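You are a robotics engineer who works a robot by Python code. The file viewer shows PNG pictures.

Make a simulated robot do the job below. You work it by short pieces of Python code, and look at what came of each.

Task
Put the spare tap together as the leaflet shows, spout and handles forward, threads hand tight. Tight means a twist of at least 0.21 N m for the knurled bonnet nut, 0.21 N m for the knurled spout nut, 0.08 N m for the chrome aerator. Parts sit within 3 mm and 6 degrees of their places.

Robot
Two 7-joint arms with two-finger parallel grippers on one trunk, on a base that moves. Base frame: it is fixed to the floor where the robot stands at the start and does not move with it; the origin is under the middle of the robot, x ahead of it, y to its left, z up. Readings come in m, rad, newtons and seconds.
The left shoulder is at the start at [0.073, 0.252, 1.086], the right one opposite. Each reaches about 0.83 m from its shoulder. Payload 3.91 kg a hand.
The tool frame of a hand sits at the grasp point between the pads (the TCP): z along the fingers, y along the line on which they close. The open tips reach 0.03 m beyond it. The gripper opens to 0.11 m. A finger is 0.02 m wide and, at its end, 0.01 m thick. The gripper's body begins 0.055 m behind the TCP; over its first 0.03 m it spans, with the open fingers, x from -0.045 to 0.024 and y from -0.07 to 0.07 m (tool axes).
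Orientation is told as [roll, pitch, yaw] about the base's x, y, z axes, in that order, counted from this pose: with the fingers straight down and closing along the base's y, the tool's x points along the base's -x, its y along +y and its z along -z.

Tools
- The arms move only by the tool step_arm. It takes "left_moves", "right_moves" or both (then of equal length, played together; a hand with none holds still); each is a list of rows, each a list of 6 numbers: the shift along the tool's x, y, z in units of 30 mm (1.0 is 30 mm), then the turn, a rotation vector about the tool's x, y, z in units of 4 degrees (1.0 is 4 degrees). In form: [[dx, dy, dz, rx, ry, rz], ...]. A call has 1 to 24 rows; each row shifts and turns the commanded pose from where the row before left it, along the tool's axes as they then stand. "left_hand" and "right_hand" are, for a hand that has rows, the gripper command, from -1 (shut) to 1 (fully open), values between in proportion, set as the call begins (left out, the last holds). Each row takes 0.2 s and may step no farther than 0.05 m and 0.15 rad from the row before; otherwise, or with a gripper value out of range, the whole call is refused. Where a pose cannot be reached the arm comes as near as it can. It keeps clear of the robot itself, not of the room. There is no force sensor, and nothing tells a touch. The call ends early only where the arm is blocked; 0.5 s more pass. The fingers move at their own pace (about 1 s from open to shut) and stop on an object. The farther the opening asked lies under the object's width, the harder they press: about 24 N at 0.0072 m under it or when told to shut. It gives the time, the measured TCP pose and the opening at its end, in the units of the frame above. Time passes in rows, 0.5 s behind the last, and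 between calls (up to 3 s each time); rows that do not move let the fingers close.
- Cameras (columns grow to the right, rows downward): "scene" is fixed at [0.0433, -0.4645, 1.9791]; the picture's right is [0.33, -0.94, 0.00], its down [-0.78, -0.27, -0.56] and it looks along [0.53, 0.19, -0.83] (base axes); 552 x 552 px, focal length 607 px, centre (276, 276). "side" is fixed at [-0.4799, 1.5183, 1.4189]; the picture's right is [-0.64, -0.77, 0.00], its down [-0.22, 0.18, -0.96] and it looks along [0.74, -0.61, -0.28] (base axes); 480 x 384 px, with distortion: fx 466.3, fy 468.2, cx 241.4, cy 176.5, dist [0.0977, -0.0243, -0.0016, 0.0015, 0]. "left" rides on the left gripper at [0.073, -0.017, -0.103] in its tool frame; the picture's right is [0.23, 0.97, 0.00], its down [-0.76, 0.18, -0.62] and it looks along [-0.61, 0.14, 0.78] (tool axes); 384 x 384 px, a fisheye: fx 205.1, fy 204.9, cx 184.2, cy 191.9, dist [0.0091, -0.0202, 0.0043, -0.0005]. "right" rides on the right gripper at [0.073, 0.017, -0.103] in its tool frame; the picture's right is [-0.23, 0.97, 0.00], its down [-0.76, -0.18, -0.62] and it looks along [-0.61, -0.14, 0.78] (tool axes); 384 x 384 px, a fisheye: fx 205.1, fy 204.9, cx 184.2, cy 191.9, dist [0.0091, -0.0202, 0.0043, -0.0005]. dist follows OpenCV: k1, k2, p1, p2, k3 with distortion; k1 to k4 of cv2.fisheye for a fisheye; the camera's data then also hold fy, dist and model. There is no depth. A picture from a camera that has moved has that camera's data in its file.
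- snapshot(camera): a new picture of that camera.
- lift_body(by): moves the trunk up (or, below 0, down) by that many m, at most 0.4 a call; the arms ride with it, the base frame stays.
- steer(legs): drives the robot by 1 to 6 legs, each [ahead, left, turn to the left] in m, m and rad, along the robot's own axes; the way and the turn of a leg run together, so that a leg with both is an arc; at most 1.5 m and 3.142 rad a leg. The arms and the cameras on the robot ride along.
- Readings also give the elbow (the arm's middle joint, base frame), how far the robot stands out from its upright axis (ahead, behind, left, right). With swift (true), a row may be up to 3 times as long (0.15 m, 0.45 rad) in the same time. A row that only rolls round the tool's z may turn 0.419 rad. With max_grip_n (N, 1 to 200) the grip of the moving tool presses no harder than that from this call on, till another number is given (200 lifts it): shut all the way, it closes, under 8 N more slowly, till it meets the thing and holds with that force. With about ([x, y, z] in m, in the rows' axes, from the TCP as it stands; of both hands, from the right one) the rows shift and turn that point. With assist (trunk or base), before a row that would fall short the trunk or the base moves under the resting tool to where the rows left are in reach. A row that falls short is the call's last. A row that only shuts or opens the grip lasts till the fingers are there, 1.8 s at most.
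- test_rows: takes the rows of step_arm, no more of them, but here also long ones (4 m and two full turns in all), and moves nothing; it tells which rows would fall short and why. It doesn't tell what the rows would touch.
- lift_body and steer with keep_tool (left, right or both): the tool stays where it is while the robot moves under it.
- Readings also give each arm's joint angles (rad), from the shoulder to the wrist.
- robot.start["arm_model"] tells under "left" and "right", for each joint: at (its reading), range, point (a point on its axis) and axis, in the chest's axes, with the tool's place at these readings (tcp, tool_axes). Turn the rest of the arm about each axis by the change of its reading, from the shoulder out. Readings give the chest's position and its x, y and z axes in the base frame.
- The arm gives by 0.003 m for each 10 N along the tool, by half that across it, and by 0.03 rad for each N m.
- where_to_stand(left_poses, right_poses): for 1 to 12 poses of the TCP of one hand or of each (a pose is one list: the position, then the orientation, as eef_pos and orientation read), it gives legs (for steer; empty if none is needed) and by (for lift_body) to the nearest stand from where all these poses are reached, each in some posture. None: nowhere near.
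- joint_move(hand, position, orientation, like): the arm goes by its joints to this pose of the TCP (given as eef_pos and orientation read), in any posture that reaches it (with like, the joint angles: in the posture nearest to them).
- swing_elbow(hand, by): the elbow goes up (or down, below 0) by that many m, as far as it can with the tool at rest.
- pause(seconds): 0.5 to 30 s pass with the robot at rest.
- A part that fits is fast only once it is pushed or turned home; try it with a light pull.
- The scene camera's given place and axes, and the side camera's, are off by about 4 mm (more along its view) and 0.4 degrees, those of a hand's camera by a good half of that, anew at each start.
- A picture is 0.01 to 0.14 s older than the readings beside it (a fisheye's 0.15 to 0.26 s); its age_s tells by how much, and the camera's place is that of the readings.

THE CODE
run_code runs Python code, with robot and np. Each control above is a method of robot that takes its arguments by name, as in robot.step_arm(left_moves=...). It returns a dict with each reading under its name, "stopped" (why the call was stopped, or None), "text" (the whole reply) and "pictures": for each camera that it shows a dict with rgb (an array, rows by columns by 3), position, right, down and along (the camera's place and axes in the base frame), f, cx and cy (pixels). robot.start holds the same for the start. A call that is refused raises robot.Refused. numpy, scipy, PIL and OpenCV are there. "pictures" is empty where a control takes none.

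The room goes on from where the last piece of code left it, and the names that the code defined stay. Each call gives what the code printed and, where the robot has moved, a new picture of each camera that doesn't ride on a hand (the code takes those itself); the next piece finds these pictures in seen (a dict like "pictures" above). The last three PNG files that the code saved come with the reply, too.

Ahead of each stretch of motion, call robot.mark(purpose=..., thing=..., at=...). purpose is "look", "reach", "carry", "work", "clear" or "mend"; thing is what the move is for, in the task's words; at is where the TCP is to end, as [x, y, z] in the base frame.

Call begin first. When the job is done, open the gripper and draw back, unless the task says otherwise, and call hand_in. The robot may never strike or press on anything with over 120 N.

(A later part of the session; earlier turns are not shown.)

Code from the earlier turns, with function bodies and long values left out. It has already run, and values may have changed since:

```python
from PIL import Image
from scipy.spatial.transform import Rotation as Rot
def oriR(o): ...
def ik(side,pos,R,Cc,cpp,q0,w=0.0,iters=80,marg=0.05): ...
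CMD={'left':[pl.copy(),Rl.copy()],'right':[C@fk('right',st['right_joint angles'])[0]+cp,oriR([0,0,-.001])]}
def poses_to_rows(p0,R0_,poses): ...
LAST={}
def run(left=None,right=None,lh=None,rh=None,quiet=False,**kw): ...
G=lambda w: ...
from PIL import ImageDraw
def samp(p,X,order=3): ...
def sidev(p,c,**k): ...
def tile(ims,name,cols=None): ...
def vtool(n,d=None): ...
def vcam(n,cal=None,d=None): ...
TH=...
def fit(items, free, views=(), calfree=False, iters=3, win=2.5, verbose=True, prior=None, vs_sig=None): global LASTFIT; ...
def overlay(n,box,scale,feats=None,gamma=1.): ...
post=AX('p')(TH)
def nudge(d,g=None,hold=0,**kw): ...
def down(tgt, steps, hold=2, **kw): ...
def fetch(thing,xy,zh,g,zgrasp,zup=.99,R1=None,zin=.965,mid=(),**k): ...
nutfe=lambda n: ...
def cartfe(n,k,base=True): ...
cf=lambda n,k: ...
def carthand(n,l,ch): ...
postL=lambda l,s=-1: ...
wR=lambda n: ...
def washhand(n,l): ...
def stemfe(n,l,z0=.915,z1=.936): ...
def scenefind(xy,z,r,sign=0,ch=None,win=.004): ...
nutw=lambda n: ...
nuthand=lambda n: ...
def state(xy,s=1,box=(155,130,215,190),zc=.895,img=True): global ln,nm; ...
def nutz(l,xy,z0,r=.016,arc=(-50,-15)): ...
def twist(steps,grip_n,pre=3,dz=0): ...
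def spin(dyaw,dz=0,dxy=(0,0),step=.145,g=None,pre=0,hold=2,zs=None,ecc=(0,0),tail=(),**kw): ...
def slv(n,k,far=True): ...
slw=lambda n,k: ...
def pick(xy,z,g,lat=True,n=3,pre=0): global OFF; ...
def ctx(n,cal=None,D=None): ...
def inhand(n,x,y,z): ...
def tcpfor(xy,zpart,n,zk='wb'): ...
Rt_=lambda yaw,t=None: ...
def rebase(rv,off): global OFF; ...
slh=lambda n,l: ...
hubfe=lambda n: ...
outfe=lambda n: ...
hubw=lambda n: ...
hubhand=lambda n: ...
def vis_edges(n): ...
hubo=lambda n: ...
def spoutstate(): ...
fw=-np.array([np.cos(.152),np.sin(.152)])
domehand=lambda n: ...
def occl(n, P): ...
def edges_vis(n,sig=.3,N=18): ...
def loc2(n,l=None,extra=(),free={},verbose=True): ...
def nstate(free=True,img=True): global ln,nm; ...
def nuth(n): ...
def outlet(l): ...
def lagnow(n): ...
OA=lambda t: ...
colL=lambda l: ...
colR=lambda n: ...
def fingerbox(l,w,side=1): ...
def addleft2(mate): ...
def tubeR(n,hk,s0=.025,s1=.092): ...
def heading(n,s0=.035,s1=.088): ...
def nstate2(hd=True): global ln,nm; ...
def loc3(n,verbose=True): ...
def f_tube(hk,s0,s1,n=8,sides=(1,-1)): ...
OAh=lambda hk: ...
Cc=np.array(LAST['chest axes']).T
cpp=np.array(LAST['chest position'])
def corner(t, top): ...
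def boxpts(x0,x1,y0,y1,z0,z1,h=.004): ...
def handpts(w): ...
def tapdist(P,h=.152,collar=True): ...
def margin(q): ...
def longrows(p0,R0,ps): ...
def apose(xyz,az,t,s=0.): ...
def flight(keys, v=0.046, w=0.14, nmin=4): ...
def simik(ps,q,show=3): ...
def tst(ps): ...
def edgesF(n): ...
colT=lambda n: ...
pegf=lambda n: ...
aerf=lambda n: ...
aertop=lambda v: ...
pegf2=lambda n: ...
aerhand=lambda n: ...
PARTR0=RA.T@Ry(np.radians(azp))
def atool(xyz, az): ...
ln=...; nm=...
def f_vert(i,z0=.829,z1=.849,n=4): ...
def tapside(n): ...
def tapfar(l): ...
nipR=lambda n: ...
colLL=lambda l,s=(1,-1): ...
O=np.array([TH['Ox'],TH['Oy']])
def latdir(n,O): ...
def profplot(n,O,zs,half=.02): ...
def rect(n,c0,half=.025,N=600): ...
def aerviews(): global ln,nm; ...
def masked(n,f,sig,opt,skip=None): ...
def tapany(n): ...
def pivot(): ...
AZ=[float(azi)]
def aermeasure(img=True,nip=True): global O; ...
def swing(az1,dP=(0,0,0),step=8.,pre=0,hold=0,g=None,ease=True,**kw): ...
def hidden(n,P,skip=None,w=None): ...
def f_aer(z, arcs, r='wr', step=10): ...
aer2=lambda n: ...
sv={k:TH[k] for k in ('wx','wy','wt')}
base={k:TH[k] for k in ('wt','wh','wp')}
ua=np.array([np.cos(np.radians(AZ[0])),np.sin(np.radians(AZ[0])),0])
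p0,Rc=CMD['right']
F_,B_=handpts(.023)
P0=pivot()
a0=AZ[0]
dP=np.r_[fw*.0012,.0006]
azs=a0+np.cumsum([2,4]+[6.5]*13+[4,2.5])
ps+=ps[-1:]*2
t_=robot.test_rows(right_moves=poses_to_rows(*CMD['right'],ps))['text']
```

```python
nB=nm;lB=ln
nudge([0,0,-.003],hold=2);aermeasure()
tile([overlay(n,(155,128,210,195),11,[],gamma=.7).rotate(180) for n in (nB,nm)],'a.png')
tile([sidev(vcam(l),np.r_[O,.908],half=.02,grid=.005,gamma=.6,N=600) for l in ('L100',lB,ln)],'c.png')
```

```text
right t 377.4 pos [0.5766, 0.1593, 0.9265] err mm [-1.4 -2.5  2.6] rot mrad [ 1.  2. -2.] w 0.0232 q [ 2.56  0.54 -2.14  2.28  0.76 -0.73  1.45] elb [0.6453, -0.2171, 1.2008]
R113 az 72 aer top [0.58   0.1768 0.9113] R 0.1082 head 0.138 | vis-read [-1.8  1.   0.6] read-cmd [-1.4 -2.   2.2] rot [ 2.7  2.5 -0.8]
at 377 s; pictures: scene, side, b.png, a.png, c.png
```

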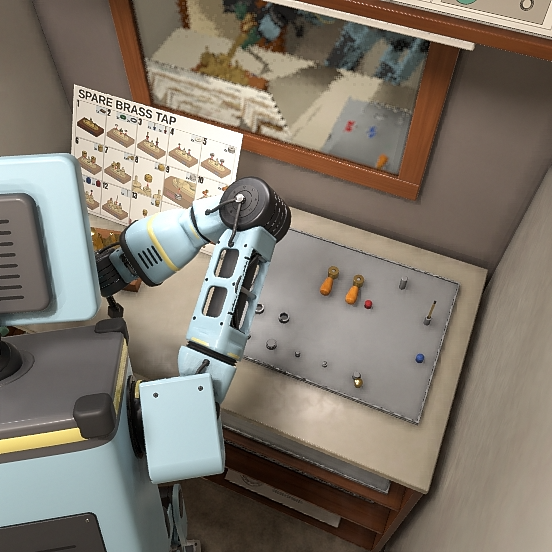

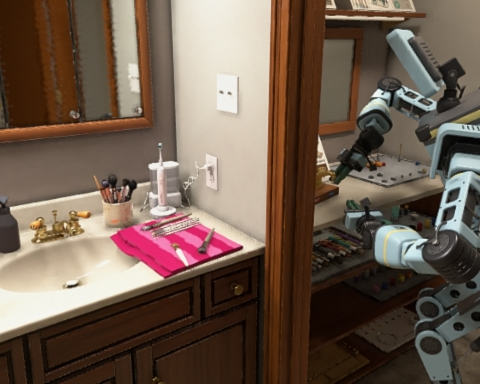

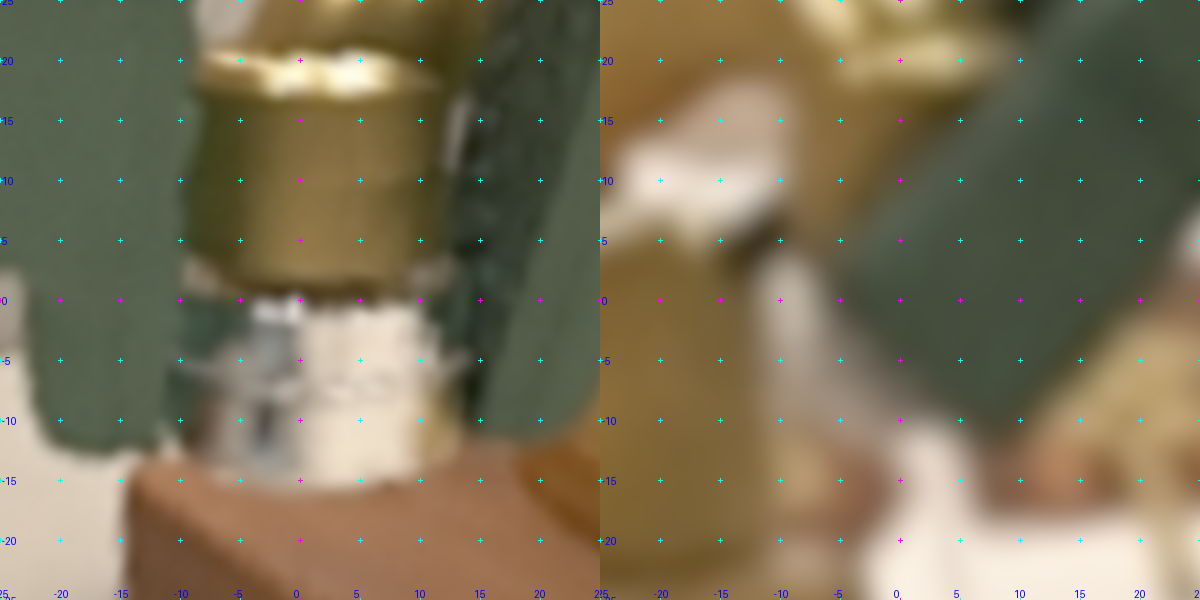

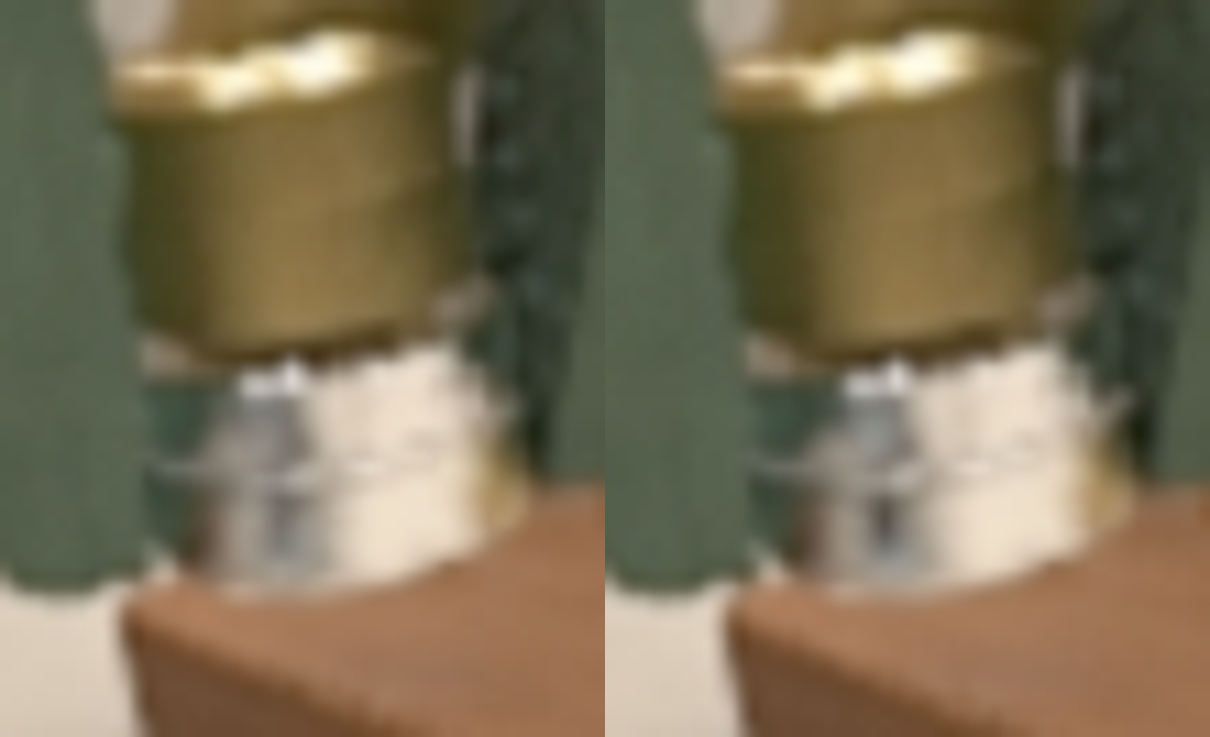

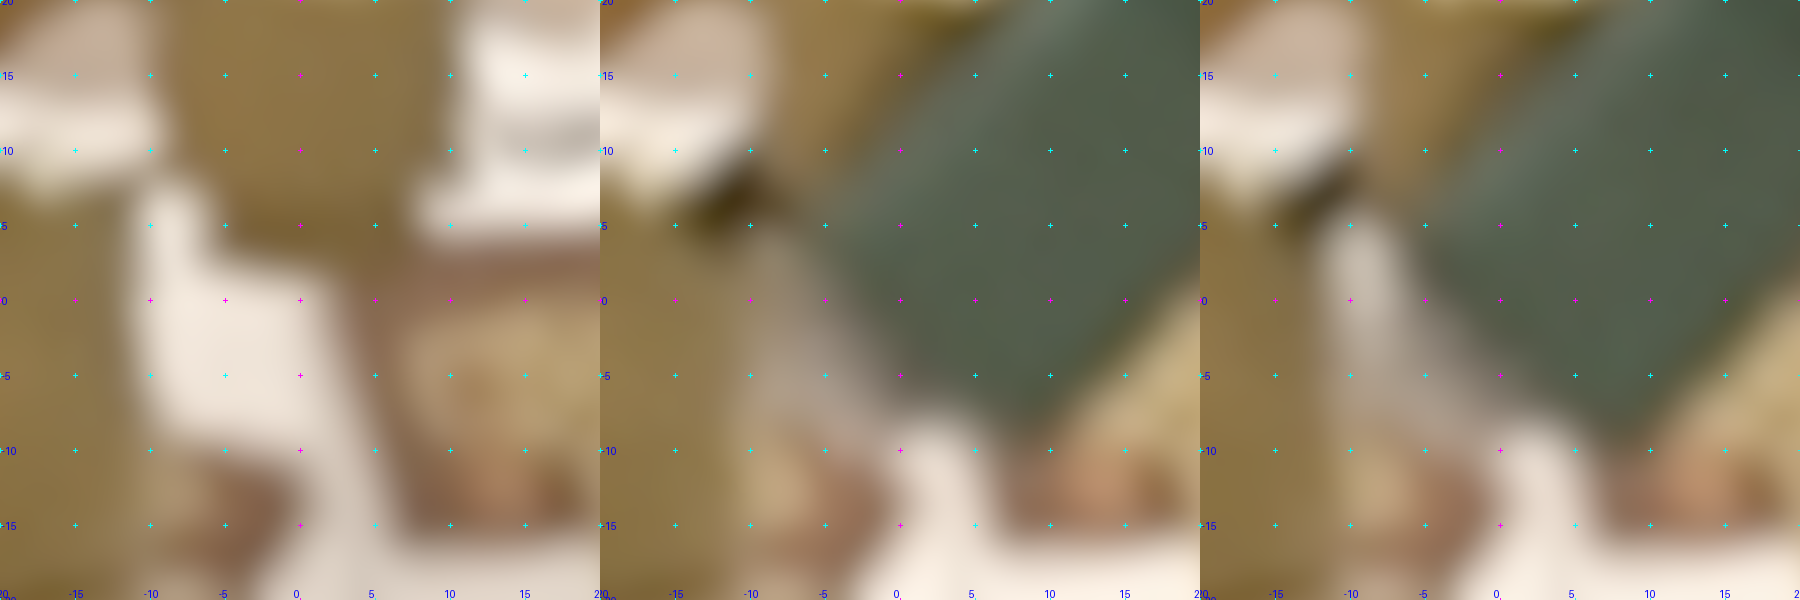

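```python
nudge([0,0,-.0015],hold=2);aermeasure(False)
tile([overlay(n,(155,128,210,195),11,[],gamma=.7).rotate(180) for n in (nB,nm)],'a.png')
tile([sidev(vcam(l),np.r_[O,.908],half=.02,grid=.005,gamma=.6,N=600) for l in (lB,ln)],'c.png')
```

```text
right t 378.1 pos [0.5765, 0.1596, 0.9262] err mm [-1.5 -2.2  3.8] rot mrad [4. 2. 0.] w 0.0232 q [ 2.55  0.54 -2.13  2.28  0.75 -0.73  1.45] elb [0.6482, -0.2164, 1.1985]
R114 az 72 aer top [0.5799 0.177  0.9112] R 0.1082 head 0.136 | vis-read [-1.6  1.3  0.7] read-cmd [-1.6 -2.1  3.4] rot [6.7 2.8 1.1]
at 378 s; pictures: scene, side, a.png, c.png
```

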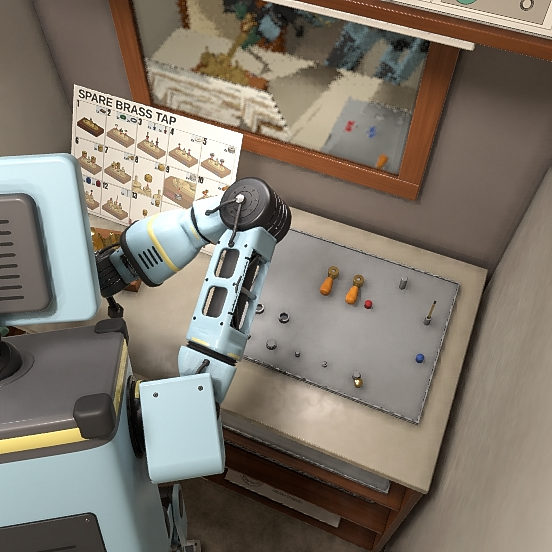

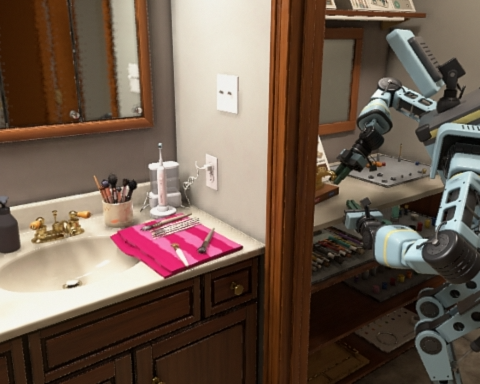

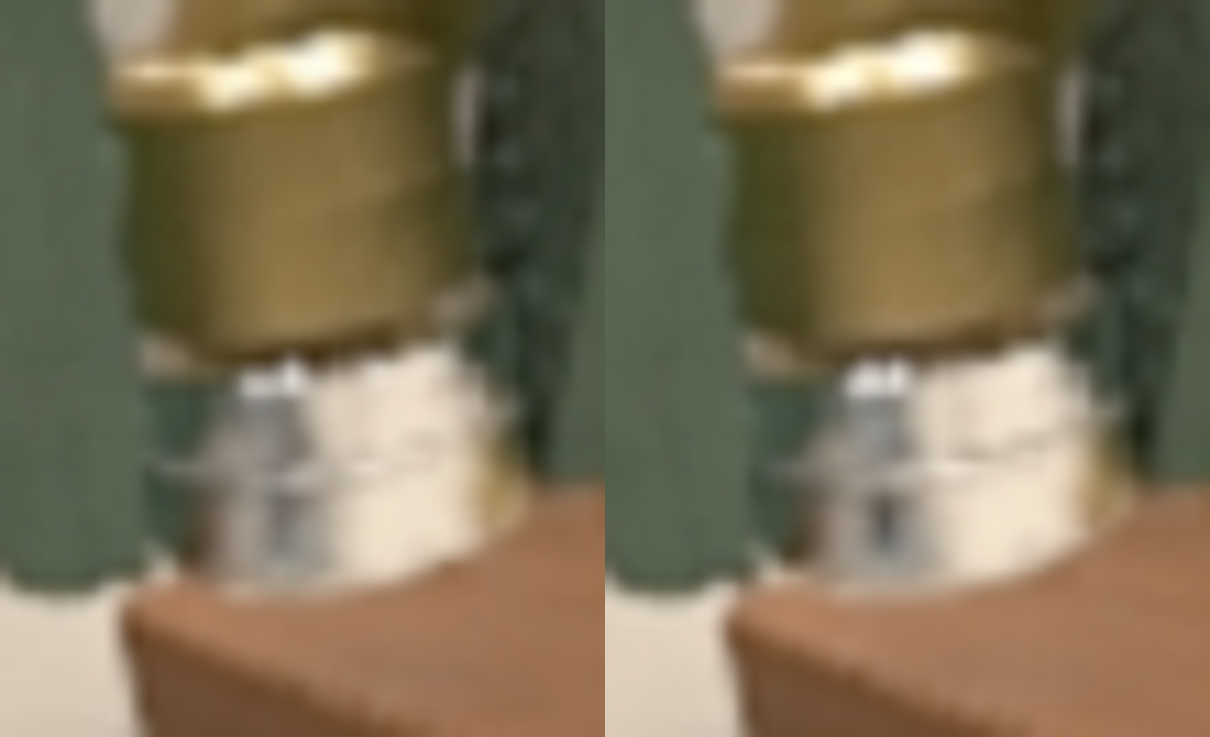

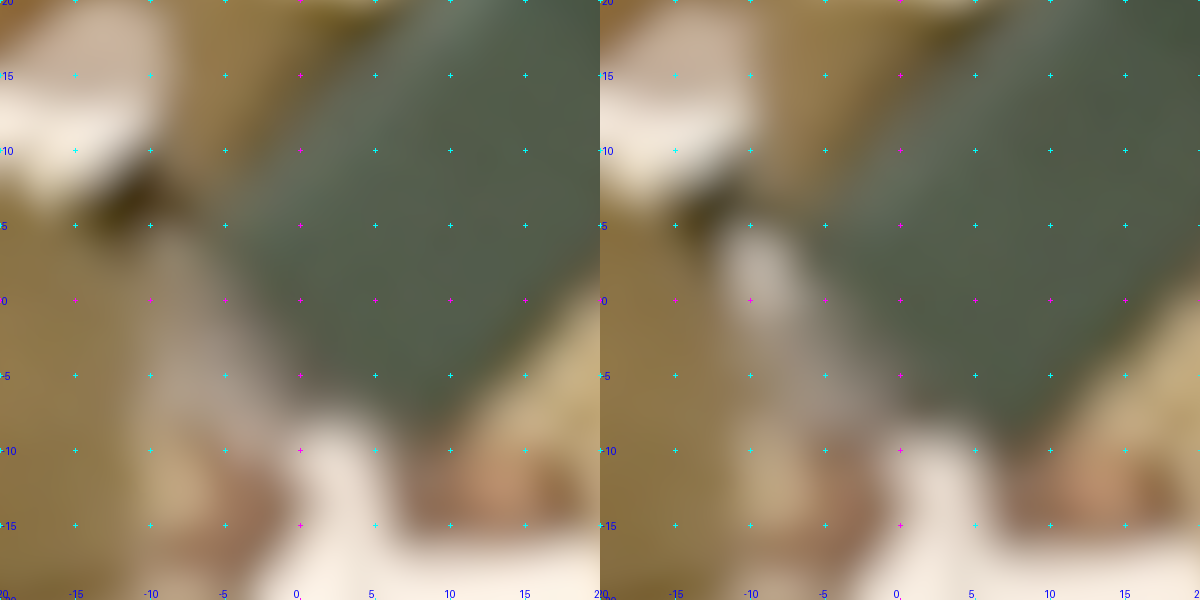

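```python
F_,B_=handpts(.031);P0=pivot();print(P0)
for az in (72,80,88,95):
    p,R=atool(np.r_[post+.108*fw,.9125-.0049],az);f=tapdist(F_@R.T+p);b=tapdist(B_@R.T+p);print(az,{k:round(float(min(f[k],b[k]))*1000,1) for k in f})
q=np.array(LAST['right_joint angles'])
for az in (80,88,96,72,40,0,-25,-35):
    for k in range(3): q,e,pts=ik('right',*atool(P0,az),Cc,cpp,q)
    print(az,np.round(q,2),round(e,4),np.round(pts[3],3))
swing(-33,dP=(0,0,-.001),g=G(.031),pre=2,hold=2);aermeasure()
```

```text
[0.5831 0.1777 0.9069]
72 {'hot': 75.4, 'cold': 71.6, 'hub': 64.8, 'tube': 5.9, 'block': 45.5, 'table': 71.6}
80 {'hot': 73.3, 'cold': 62.6, 'hub': 64.8, 'tube': 4.9, 'block': 44.9, 'table': 71.6}
88 {'hot': 71.8, 'cold': 52.8, 'hub': 65.5, 'tube': 3.6, 'block': 44.5, 'table': 71.6}
95 {'hot': 71.0, 'cold': 43.5, 'hub': 60.7, 'tube': 2.2, 'block': 44.3, 'table': 71.6}
80 [ 2.55  0.55 -2.2   2.24  0.76 -0.56  1.3 ] 0.0001 [ 0.648 -0.224  1.208]
88 [ 2.62  0.54 -2.29  2.19  0.84 -0.36  1.14] 0.0 [ 0.642 -0.225  1.224]
96 [ 2.71  0.47 -2.43  2.13  0.93 -0.13  1.  ] 0.0 [ 0.629 -0.21   1.251]
72 [ 2.44  0.57 -2.06  2.27  0.75 -0.79  1.38] 0.0 [ 0.657 -0.222  1.179]
40 [ 2.35  0.34 -1.92  2.25  0.79 -1.39  1.89] 0.0 [ 0.652 -0.142  1.163]
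0 [ 2.26  0.06 -1.82  1.95  1.09 -1.86  2.35] 0.0 [ 0.621 -0.052  1.139]
-25 [ 2.28 -0.08 -1.85  1.67  1.35 -1.96  2.61] 0.0 [ 0.594 -0.015  1.145]
-35 [ 2.31 -0.13 -1.89  1.54  1.47 -1.96  2.7 ] 0.0 [ 0.582 -0.002  1.151]
right t 382.4 pos [0.5712, 0.1869, 0.9218] err mm [2.1 0.1 0.4] rot mrad [-1. -1. -1.] w 0.0311 q [ 2.43 -0.17 -2.    1.57  1.58 -1.82  2.7 ] elb [0.568, 0.0057, 1.183]
R115 az -33 aer top [0.5827 0.1762 0.9046] R 0.1056 head 0.147 | vis-read [-2.  -1.3 -1.5] read-cmd [ 1.6 -0.1  0.1] rot [-1.5 -1.3 -0.7]
at 382 s; pictures: scene, side, a.png, b.png
```

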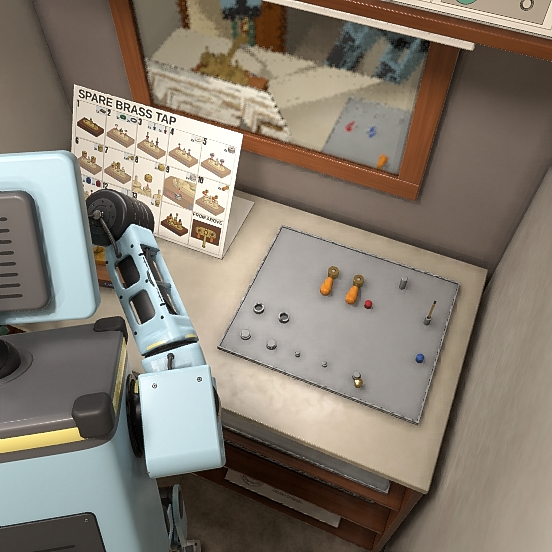

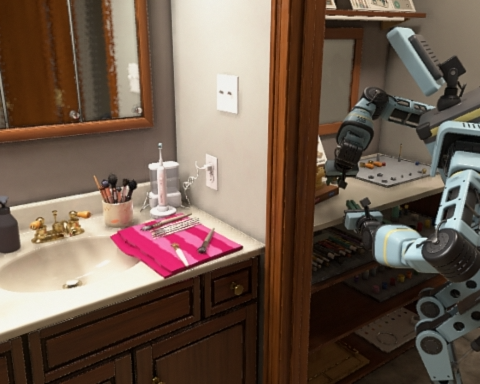

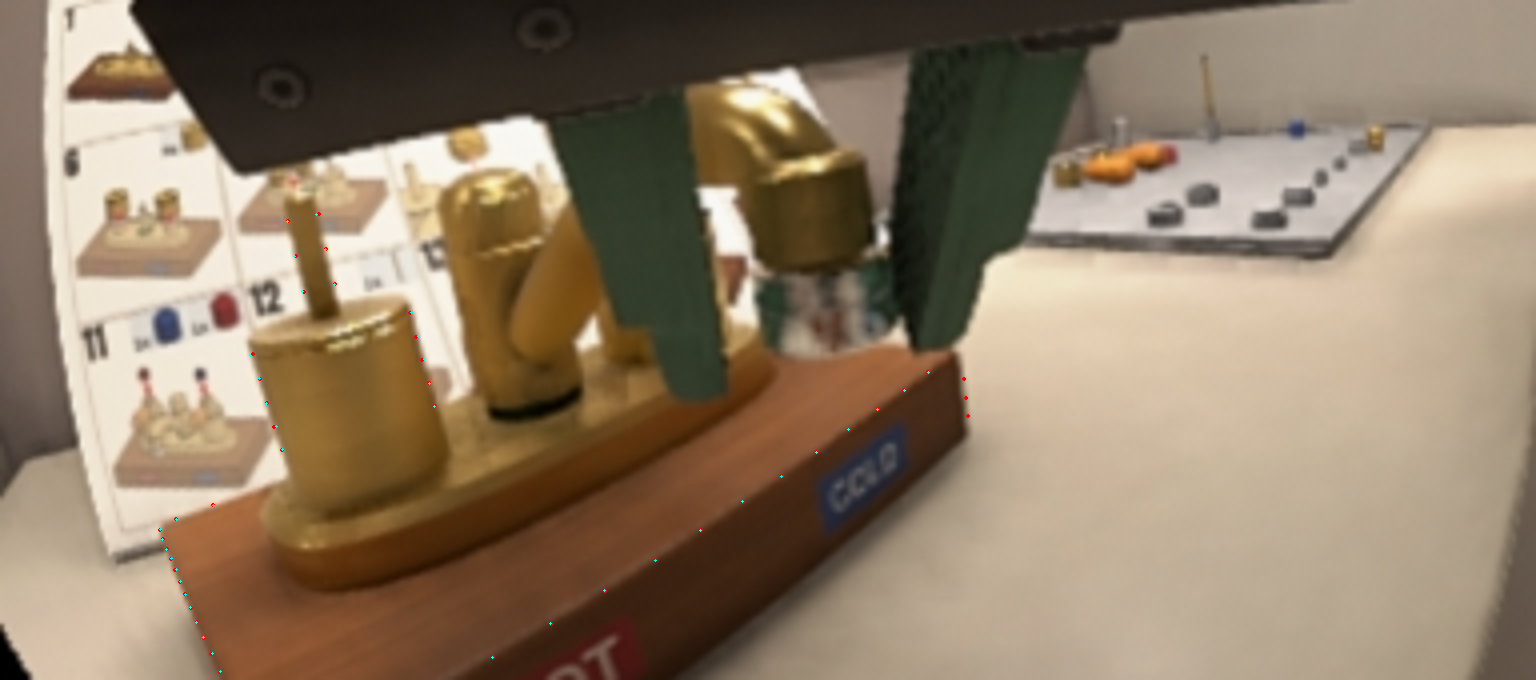

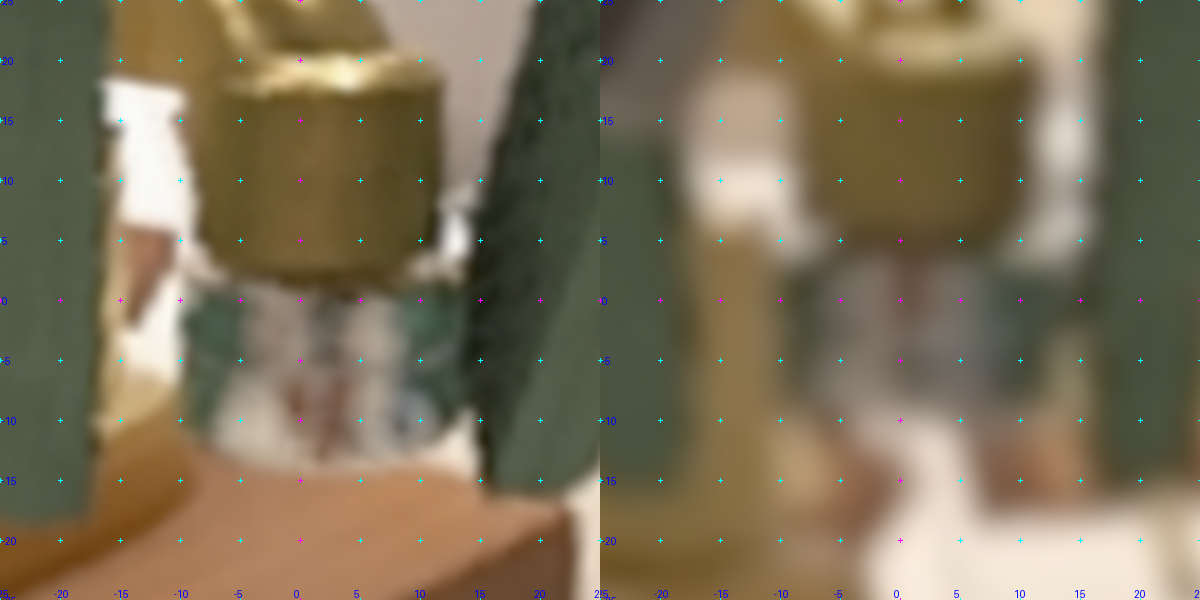

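```python
PB=pivot().copy();AZ0,AZ1=-33.,87.
cA=np.array([-.0029,-.0006]);cB=np.array([-.0008,0.])
def piv(az,z): k=(az-AZ0)/(AZ1-AZ0);return np.r_[PB[:2]+cA+(cB-cA)*k,z]
ZP=[PB[2]]
def stroke(a1,dz=0.,pre=0,hold=0,g=None,step=7.5,tail=(),**kw):
    a0=AZ[0];z0=ZP[0];main=abs(a1-a0)-sum(tail);n=int(np.ceil(main/step+(1 if not tail else .5)));vel=np.ones(n);vel[0]=.5
    if not tail: vel[-1]=.5
    s=np.r_[np.cumsum(vel)/vel.sum()*main,main+np.cumsum(tail)]/abs(a1-a0)
    ps=[atool(piv(a0,z0),a0)]*pre+[atool(piv(a0+(a1-a0)*k,z0+dz*k),a0+(a1-a0)*k) for k in s];ps+=ps[-1:]*hold
    t=robot.test_rows(right_moves=poses_to_rows(*CMD['right'],ps))['text']
    if 'every row is in reach' not in t: print(t);raise Exception('reach')
    r=run(right=ps,rh=g,**kw);AZ[0]=a1;ZP[0]=z0+dz;return r
stroke(AZ1,dz=.0004,pre=4,hold=2,g=-1,max_grip_n=10);aermeasure()
```

```text
right t 387.1 pos [0.581, 0.1603, 0.9223] err mm [-0.4 -0.7  0.5] rot mrad [2. 1. 8.] w 0.0235 q [ 2.58  0.58 -2.22  2.2   0.91 -0.43  1.05] elb [0.646, -0.2349, 1.2042]
R116 az 87 aer top [0.5796 0.1766 0.9062] R 0.1086 head 0.139 | vis-read [-1.8 -0.3 -0.3] read-cmd [-0.8 -0.9  0.1] rot [4.2 1.7 5.3]
at 387 s; pictures: scene, side, a.png, b.png
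```

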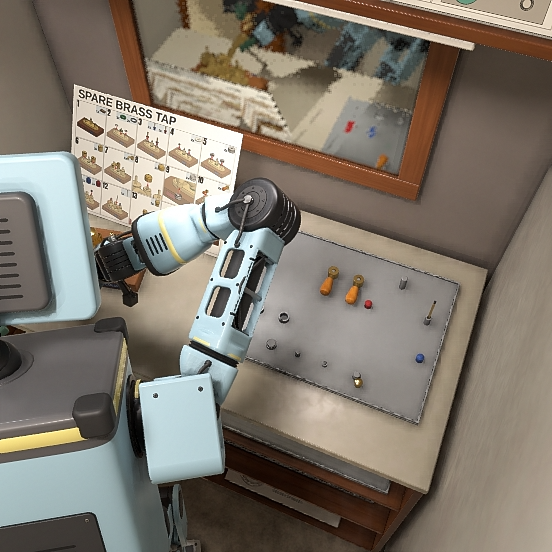

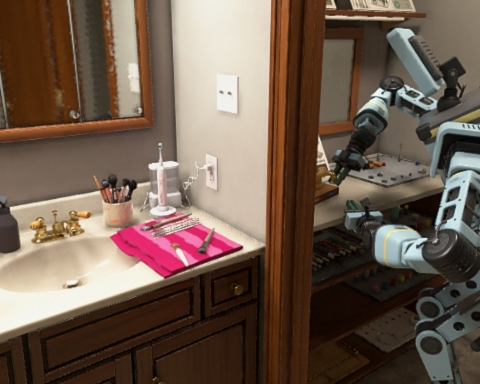

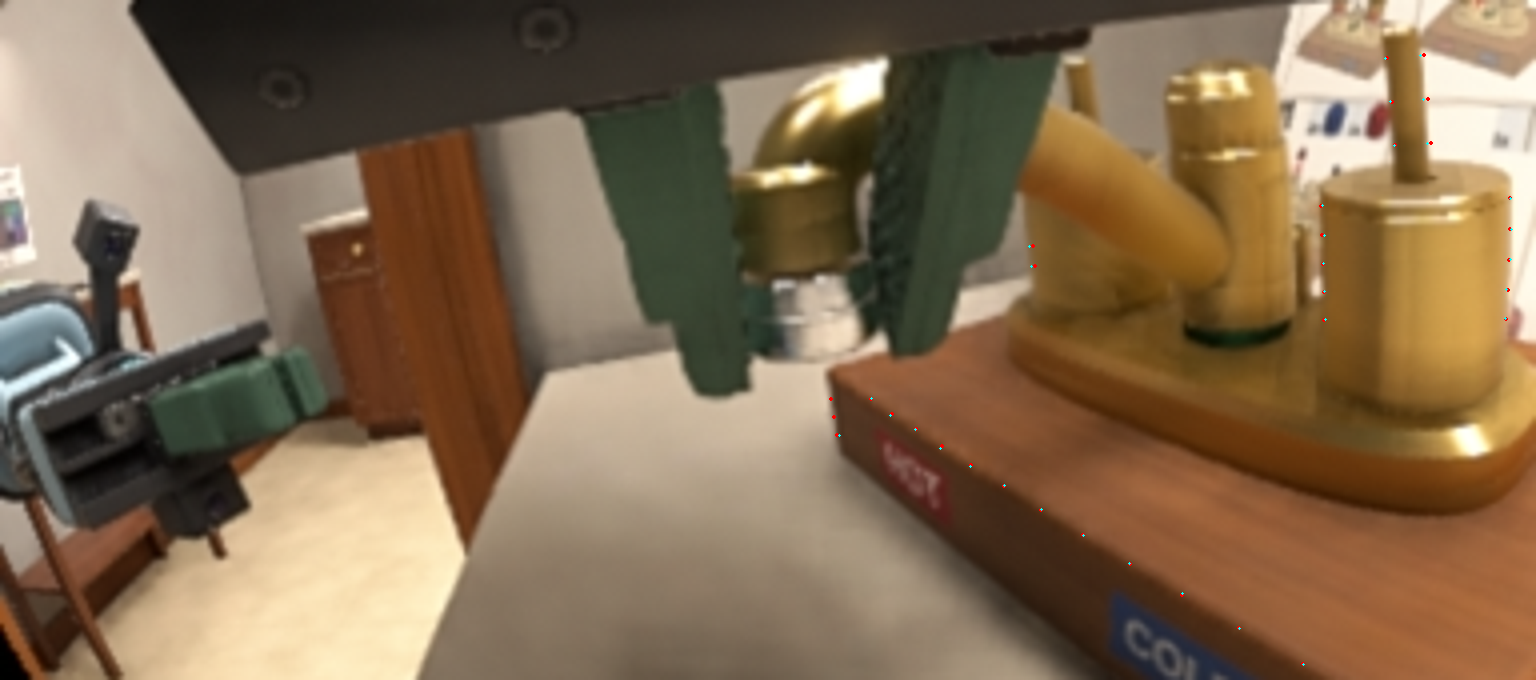

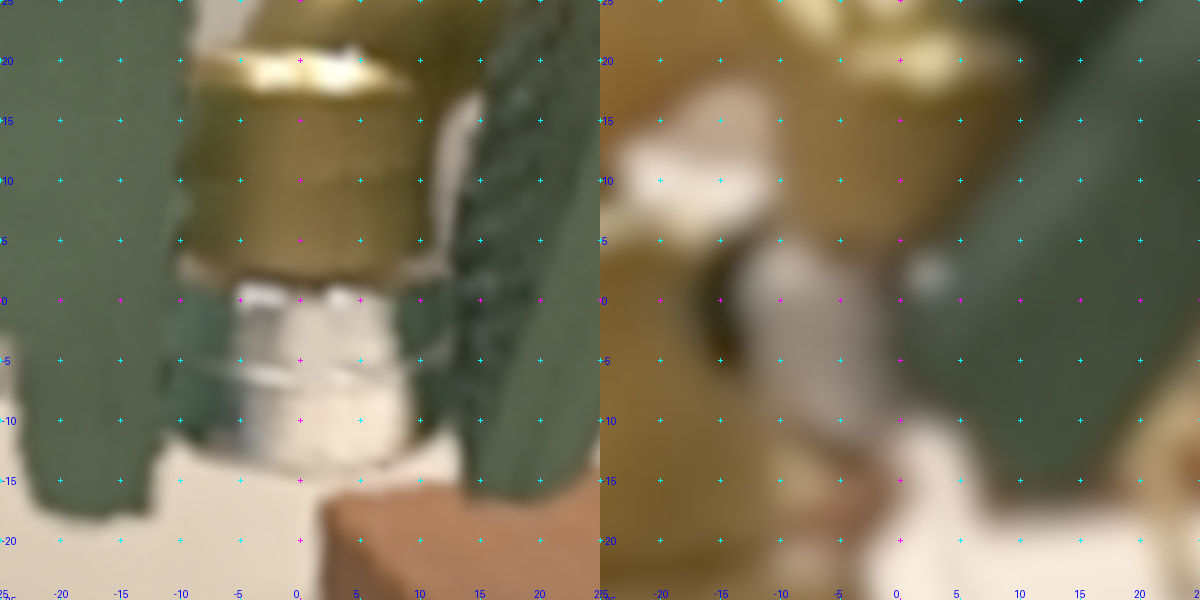

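```python
def cycle(N=10,a1=None,tail=(),hold=2):
    stroke(AZ0,pre=2,hold=0,g=G(.031),step=8)
    stroke(AZ1 if a1 is None else a1,dz=.0004,pre=3,hold=hold,g=-1,max_grip_n=N,tail=tail)
cBold=cB.copy()
# the return starts from the present pivot; the new end point applies to the next forward stroke
stroke(AZ0,pre=2,hold=0,g=G(.031),step=8)
cB=np.array([-.0004,-.0024])
stroke(AZ1,dz=.0004,pre=3,hold=2,g=-1,max_grip_n=10)
aermeasure()
```

```text
right t 391.4 pos [0.5655, 0.1868, 0.9216] err mm [-0.7  0.6 -0.2] rot mrad [-3.  0. -6.] w 0.0306 q [ 2.42 -0.17 -1.99  1.57  1.58 -1.84  2.7 ] elb [0.571, 0.0021, 1.1812]
right t 396.3 pos [0.5801, 0.1565, 0.9215] err mm [-1.7 -2.1 -0.7] rot mrad [ 1. -1.  1.] w 0.0235 q [ 2.57  0.6  -2.2   2.21  0.92 -0.45  1.03] elb [0.6513, -0.2373, 1.2014]
R117 az 87 aer top [0.5812 0.1742 0.9047] R 0.1074 head 0.163 | vis-read [ 0.   0.6 -1.1] read-cmd [-1.7 -1.8 -1. ] rot [ 2.5 -0.6  0.8]
at 396 s; pictures: scene, side, a.png, b.png
```

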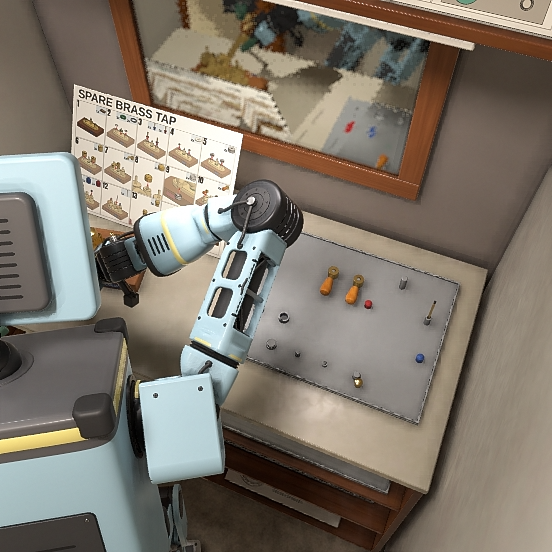

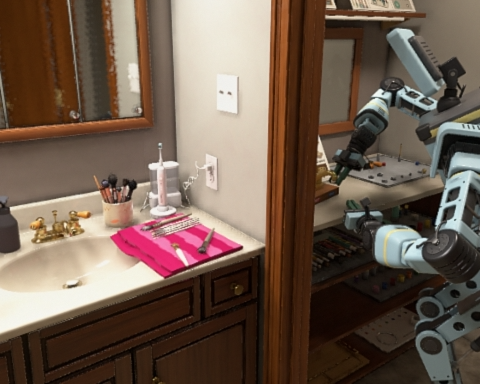

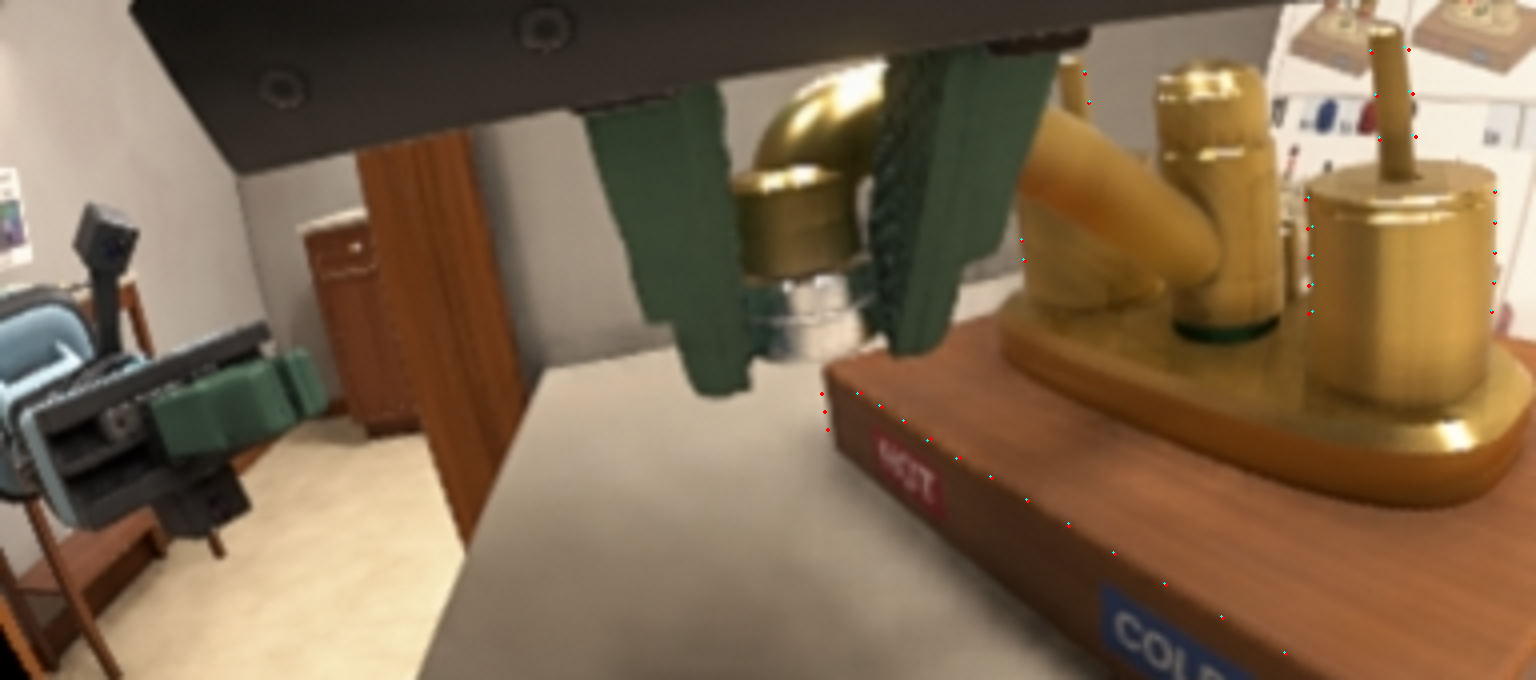

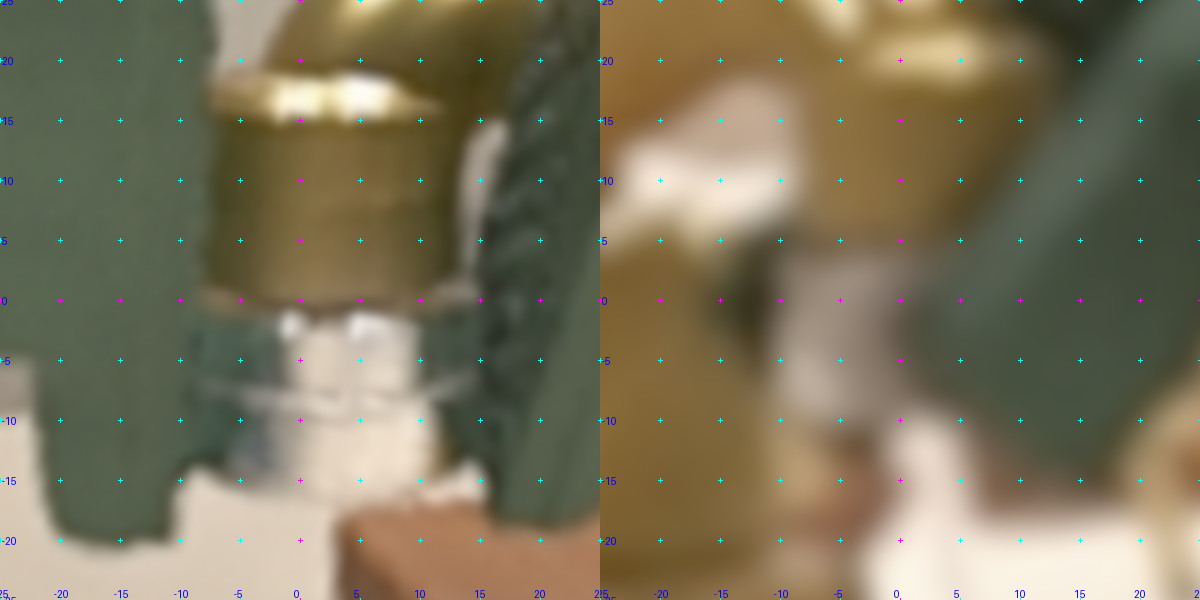

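```python
def closeup(n):
    c=vcam(n);tp,tR=vtool(n);X=tp+tR@PARTR0@[TH['wx'],0,.007];return sidev(c,X,half=.02,grid=.005,gamma=.7,N=600)
tile([closeup(n) for n in ('R114','R115','R116','R117')],'a.png',2)
def vprof(n,x0=-.002,x1=.004):
    c=vcam(n);tp,tR=vtool(n);X=tp+tR@PARTR0@[TH['wx'],0,.007];e=latdir(n,X[:2]);zs=np.linspace(-.02,.02,201)
    I=np.mean([samp(c,X+x*e+zs[:,None]*np.array([0,0,1.])) for x in np.linspace(x0,x1,7)],0)
    im=Image.new('RGB',(1200,280),'white');d=ImageDraw.Draw(im)
    for g in range(-20,21): x=600+g*30;d.line([x,0,x,265],fill=(200,200,200) if g%5 else (120,120,120));d.text((x-6,268),str(g),fill='black')
    for k,col in enumerate(('red','green','blue')): d.line([(600+z*30000,260-v) for z,v in zip(zs,I[:,k])],fill=col,width=2)
    d.text((4,4),n,fill='black');return im
tile([vprof(n) for n in ('R106','R114','R116','R117')],'b.png',1)
```

```text
at 396 s; pictures: a.png, b.png
```

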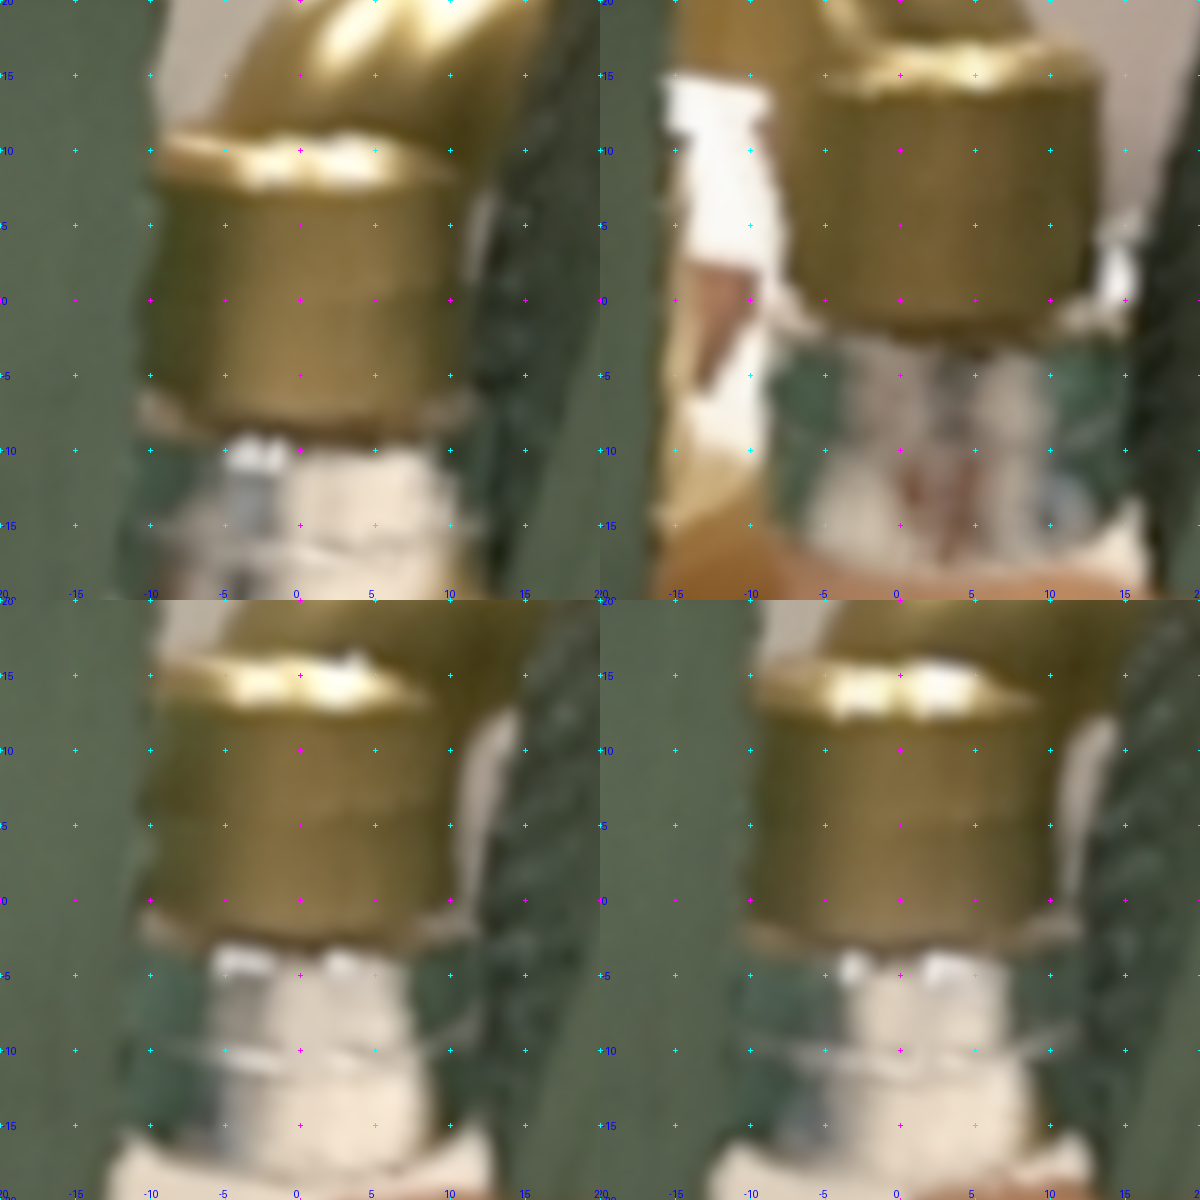

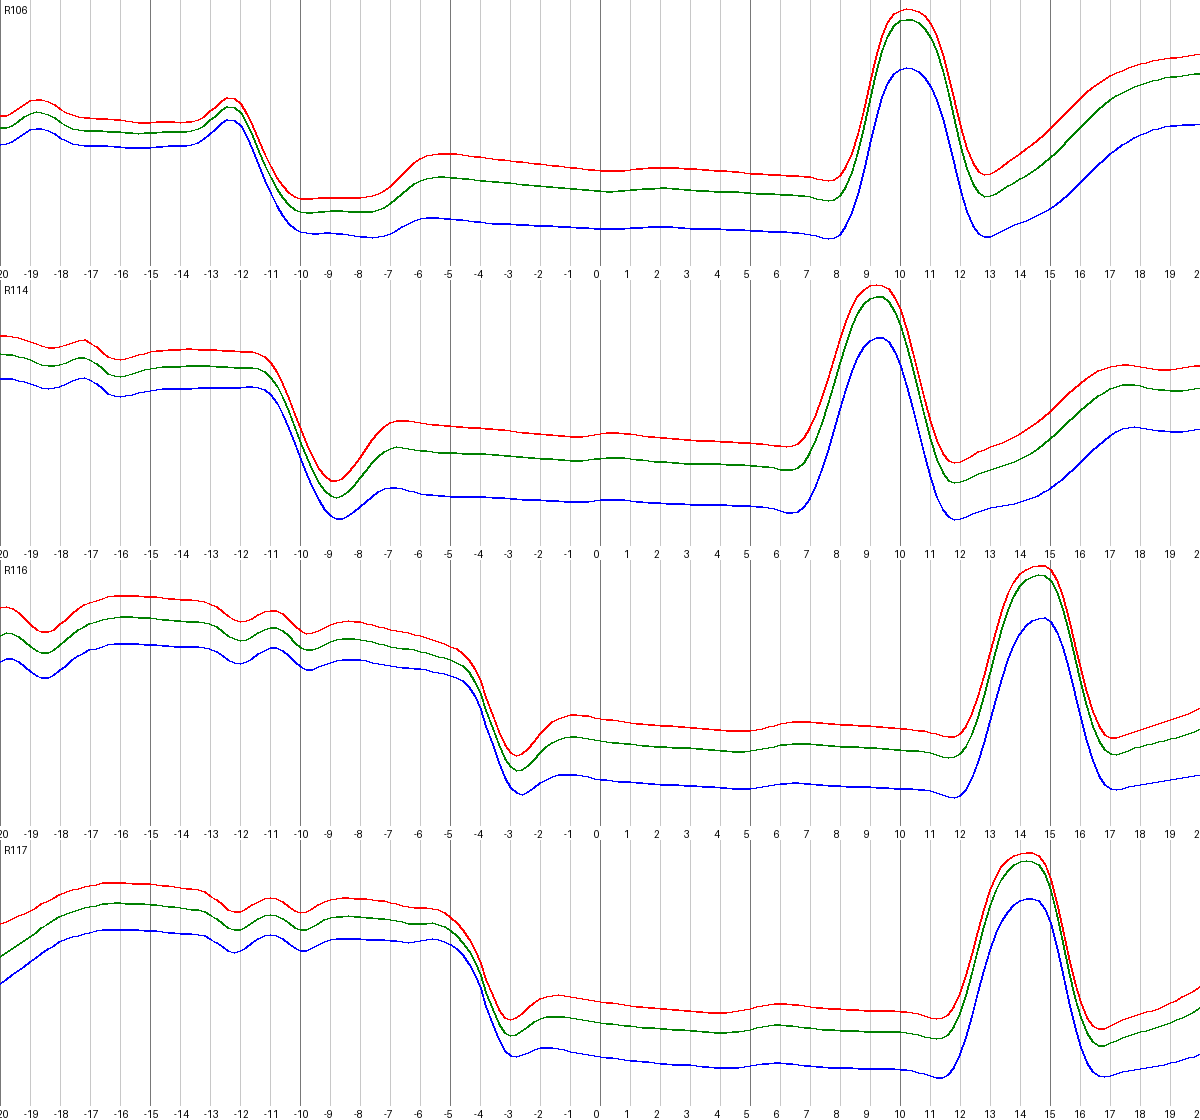

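```python
ATAIL=(4,2,1,1,1)
def lagread(): return np.round(Rot.from_matrix(oriR(LAST['right_orientation'])@CMD['right'][1].T).as_rotvec()*1000,1)
ns=[]
for k in range(2):
    stroke(AZ0,pre=2,hold=0,g=G(.031),step=8)
    stroke(AZ1,dz=.0004,pre=3,hold=0,g=-1,max_grip_n=10,tail=ATAIL,step=8)
    print('lag',lagread());aermeasure(False);ns.append(nm)
tile([closeup(n) for n in ns]+[sidev(vcam(ln),np.r_[O,.91],half=.02,grid=.005,gamma=.7,N=600)],'a.png')
tile([vprof(n) for n in ['R117']+ns],'b.png',1)
```

```text
right t 400.6 pos [0.5677, 0.1866, 0.9231] err mm [1.5 0.4 0.9] rot mrad [-4. -1. -4.] w 0.0313 q [ 2.45 -0.18 -2.    1.57  1.6  -1.82  2.7 ] elb [0.5667, 0.0039, 1.1852]
right t 405.9 pos [0.5797, 0.1579, 0.9234] err mm [-2.1 -0.7  0.8] rot mrad [-3.  2.  1.] w 0.0237 q [ 2.55  0.61 -2.17  2.21  0.96 -0.47  1.  ] elb [0.649, -0.2403, 1.1938]
lag [-3.3  1.6  1. ]
R118 az 87 aer top [0.5787 0.1727 0.9083] R 0.1101 head 0.173 | vis-read [-2.3 -1.8  0.7] read-cmd [-1.9 -0.9  0.4] rot [ 0.7  2.4 -4. ]
right t 410.2 pos [0.5675, 0.1859, 0.9224] err mm [ 1.3 -0.3 -0.2] rot mrad [-3. -0. -6.] w 0.0315 q [ 2.42 -0.17 -1.99  1.57  1.58 -1.84  2.7 ] elb [0.5689, 0.0013, 1.1844]
right t 415.7 pos [0.5809, 0.1579, 0.9221] err mm [-0.9 -0.7 -0.9] rot mrad [ 1.  4. -3.] w 0.0234 q [ 2.57  0.6  -2.19  2.21  0.95 -0.46  1.02] elb [0.6483, -0.2403, 1.1963]
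lag [ 0.8  4.2 -3.2]
R119 az 87 aer top [0.5792 0.1725 0.9081] R 0.1097 head 0.176 | vis-read [-2.9 -1.9  1.5] read-cmd [-0.7 -1.1 -1.1] rot [ 5.7  5.9 -7.8]
at 416 s; pictures: scene, side, a.png, b.png
```

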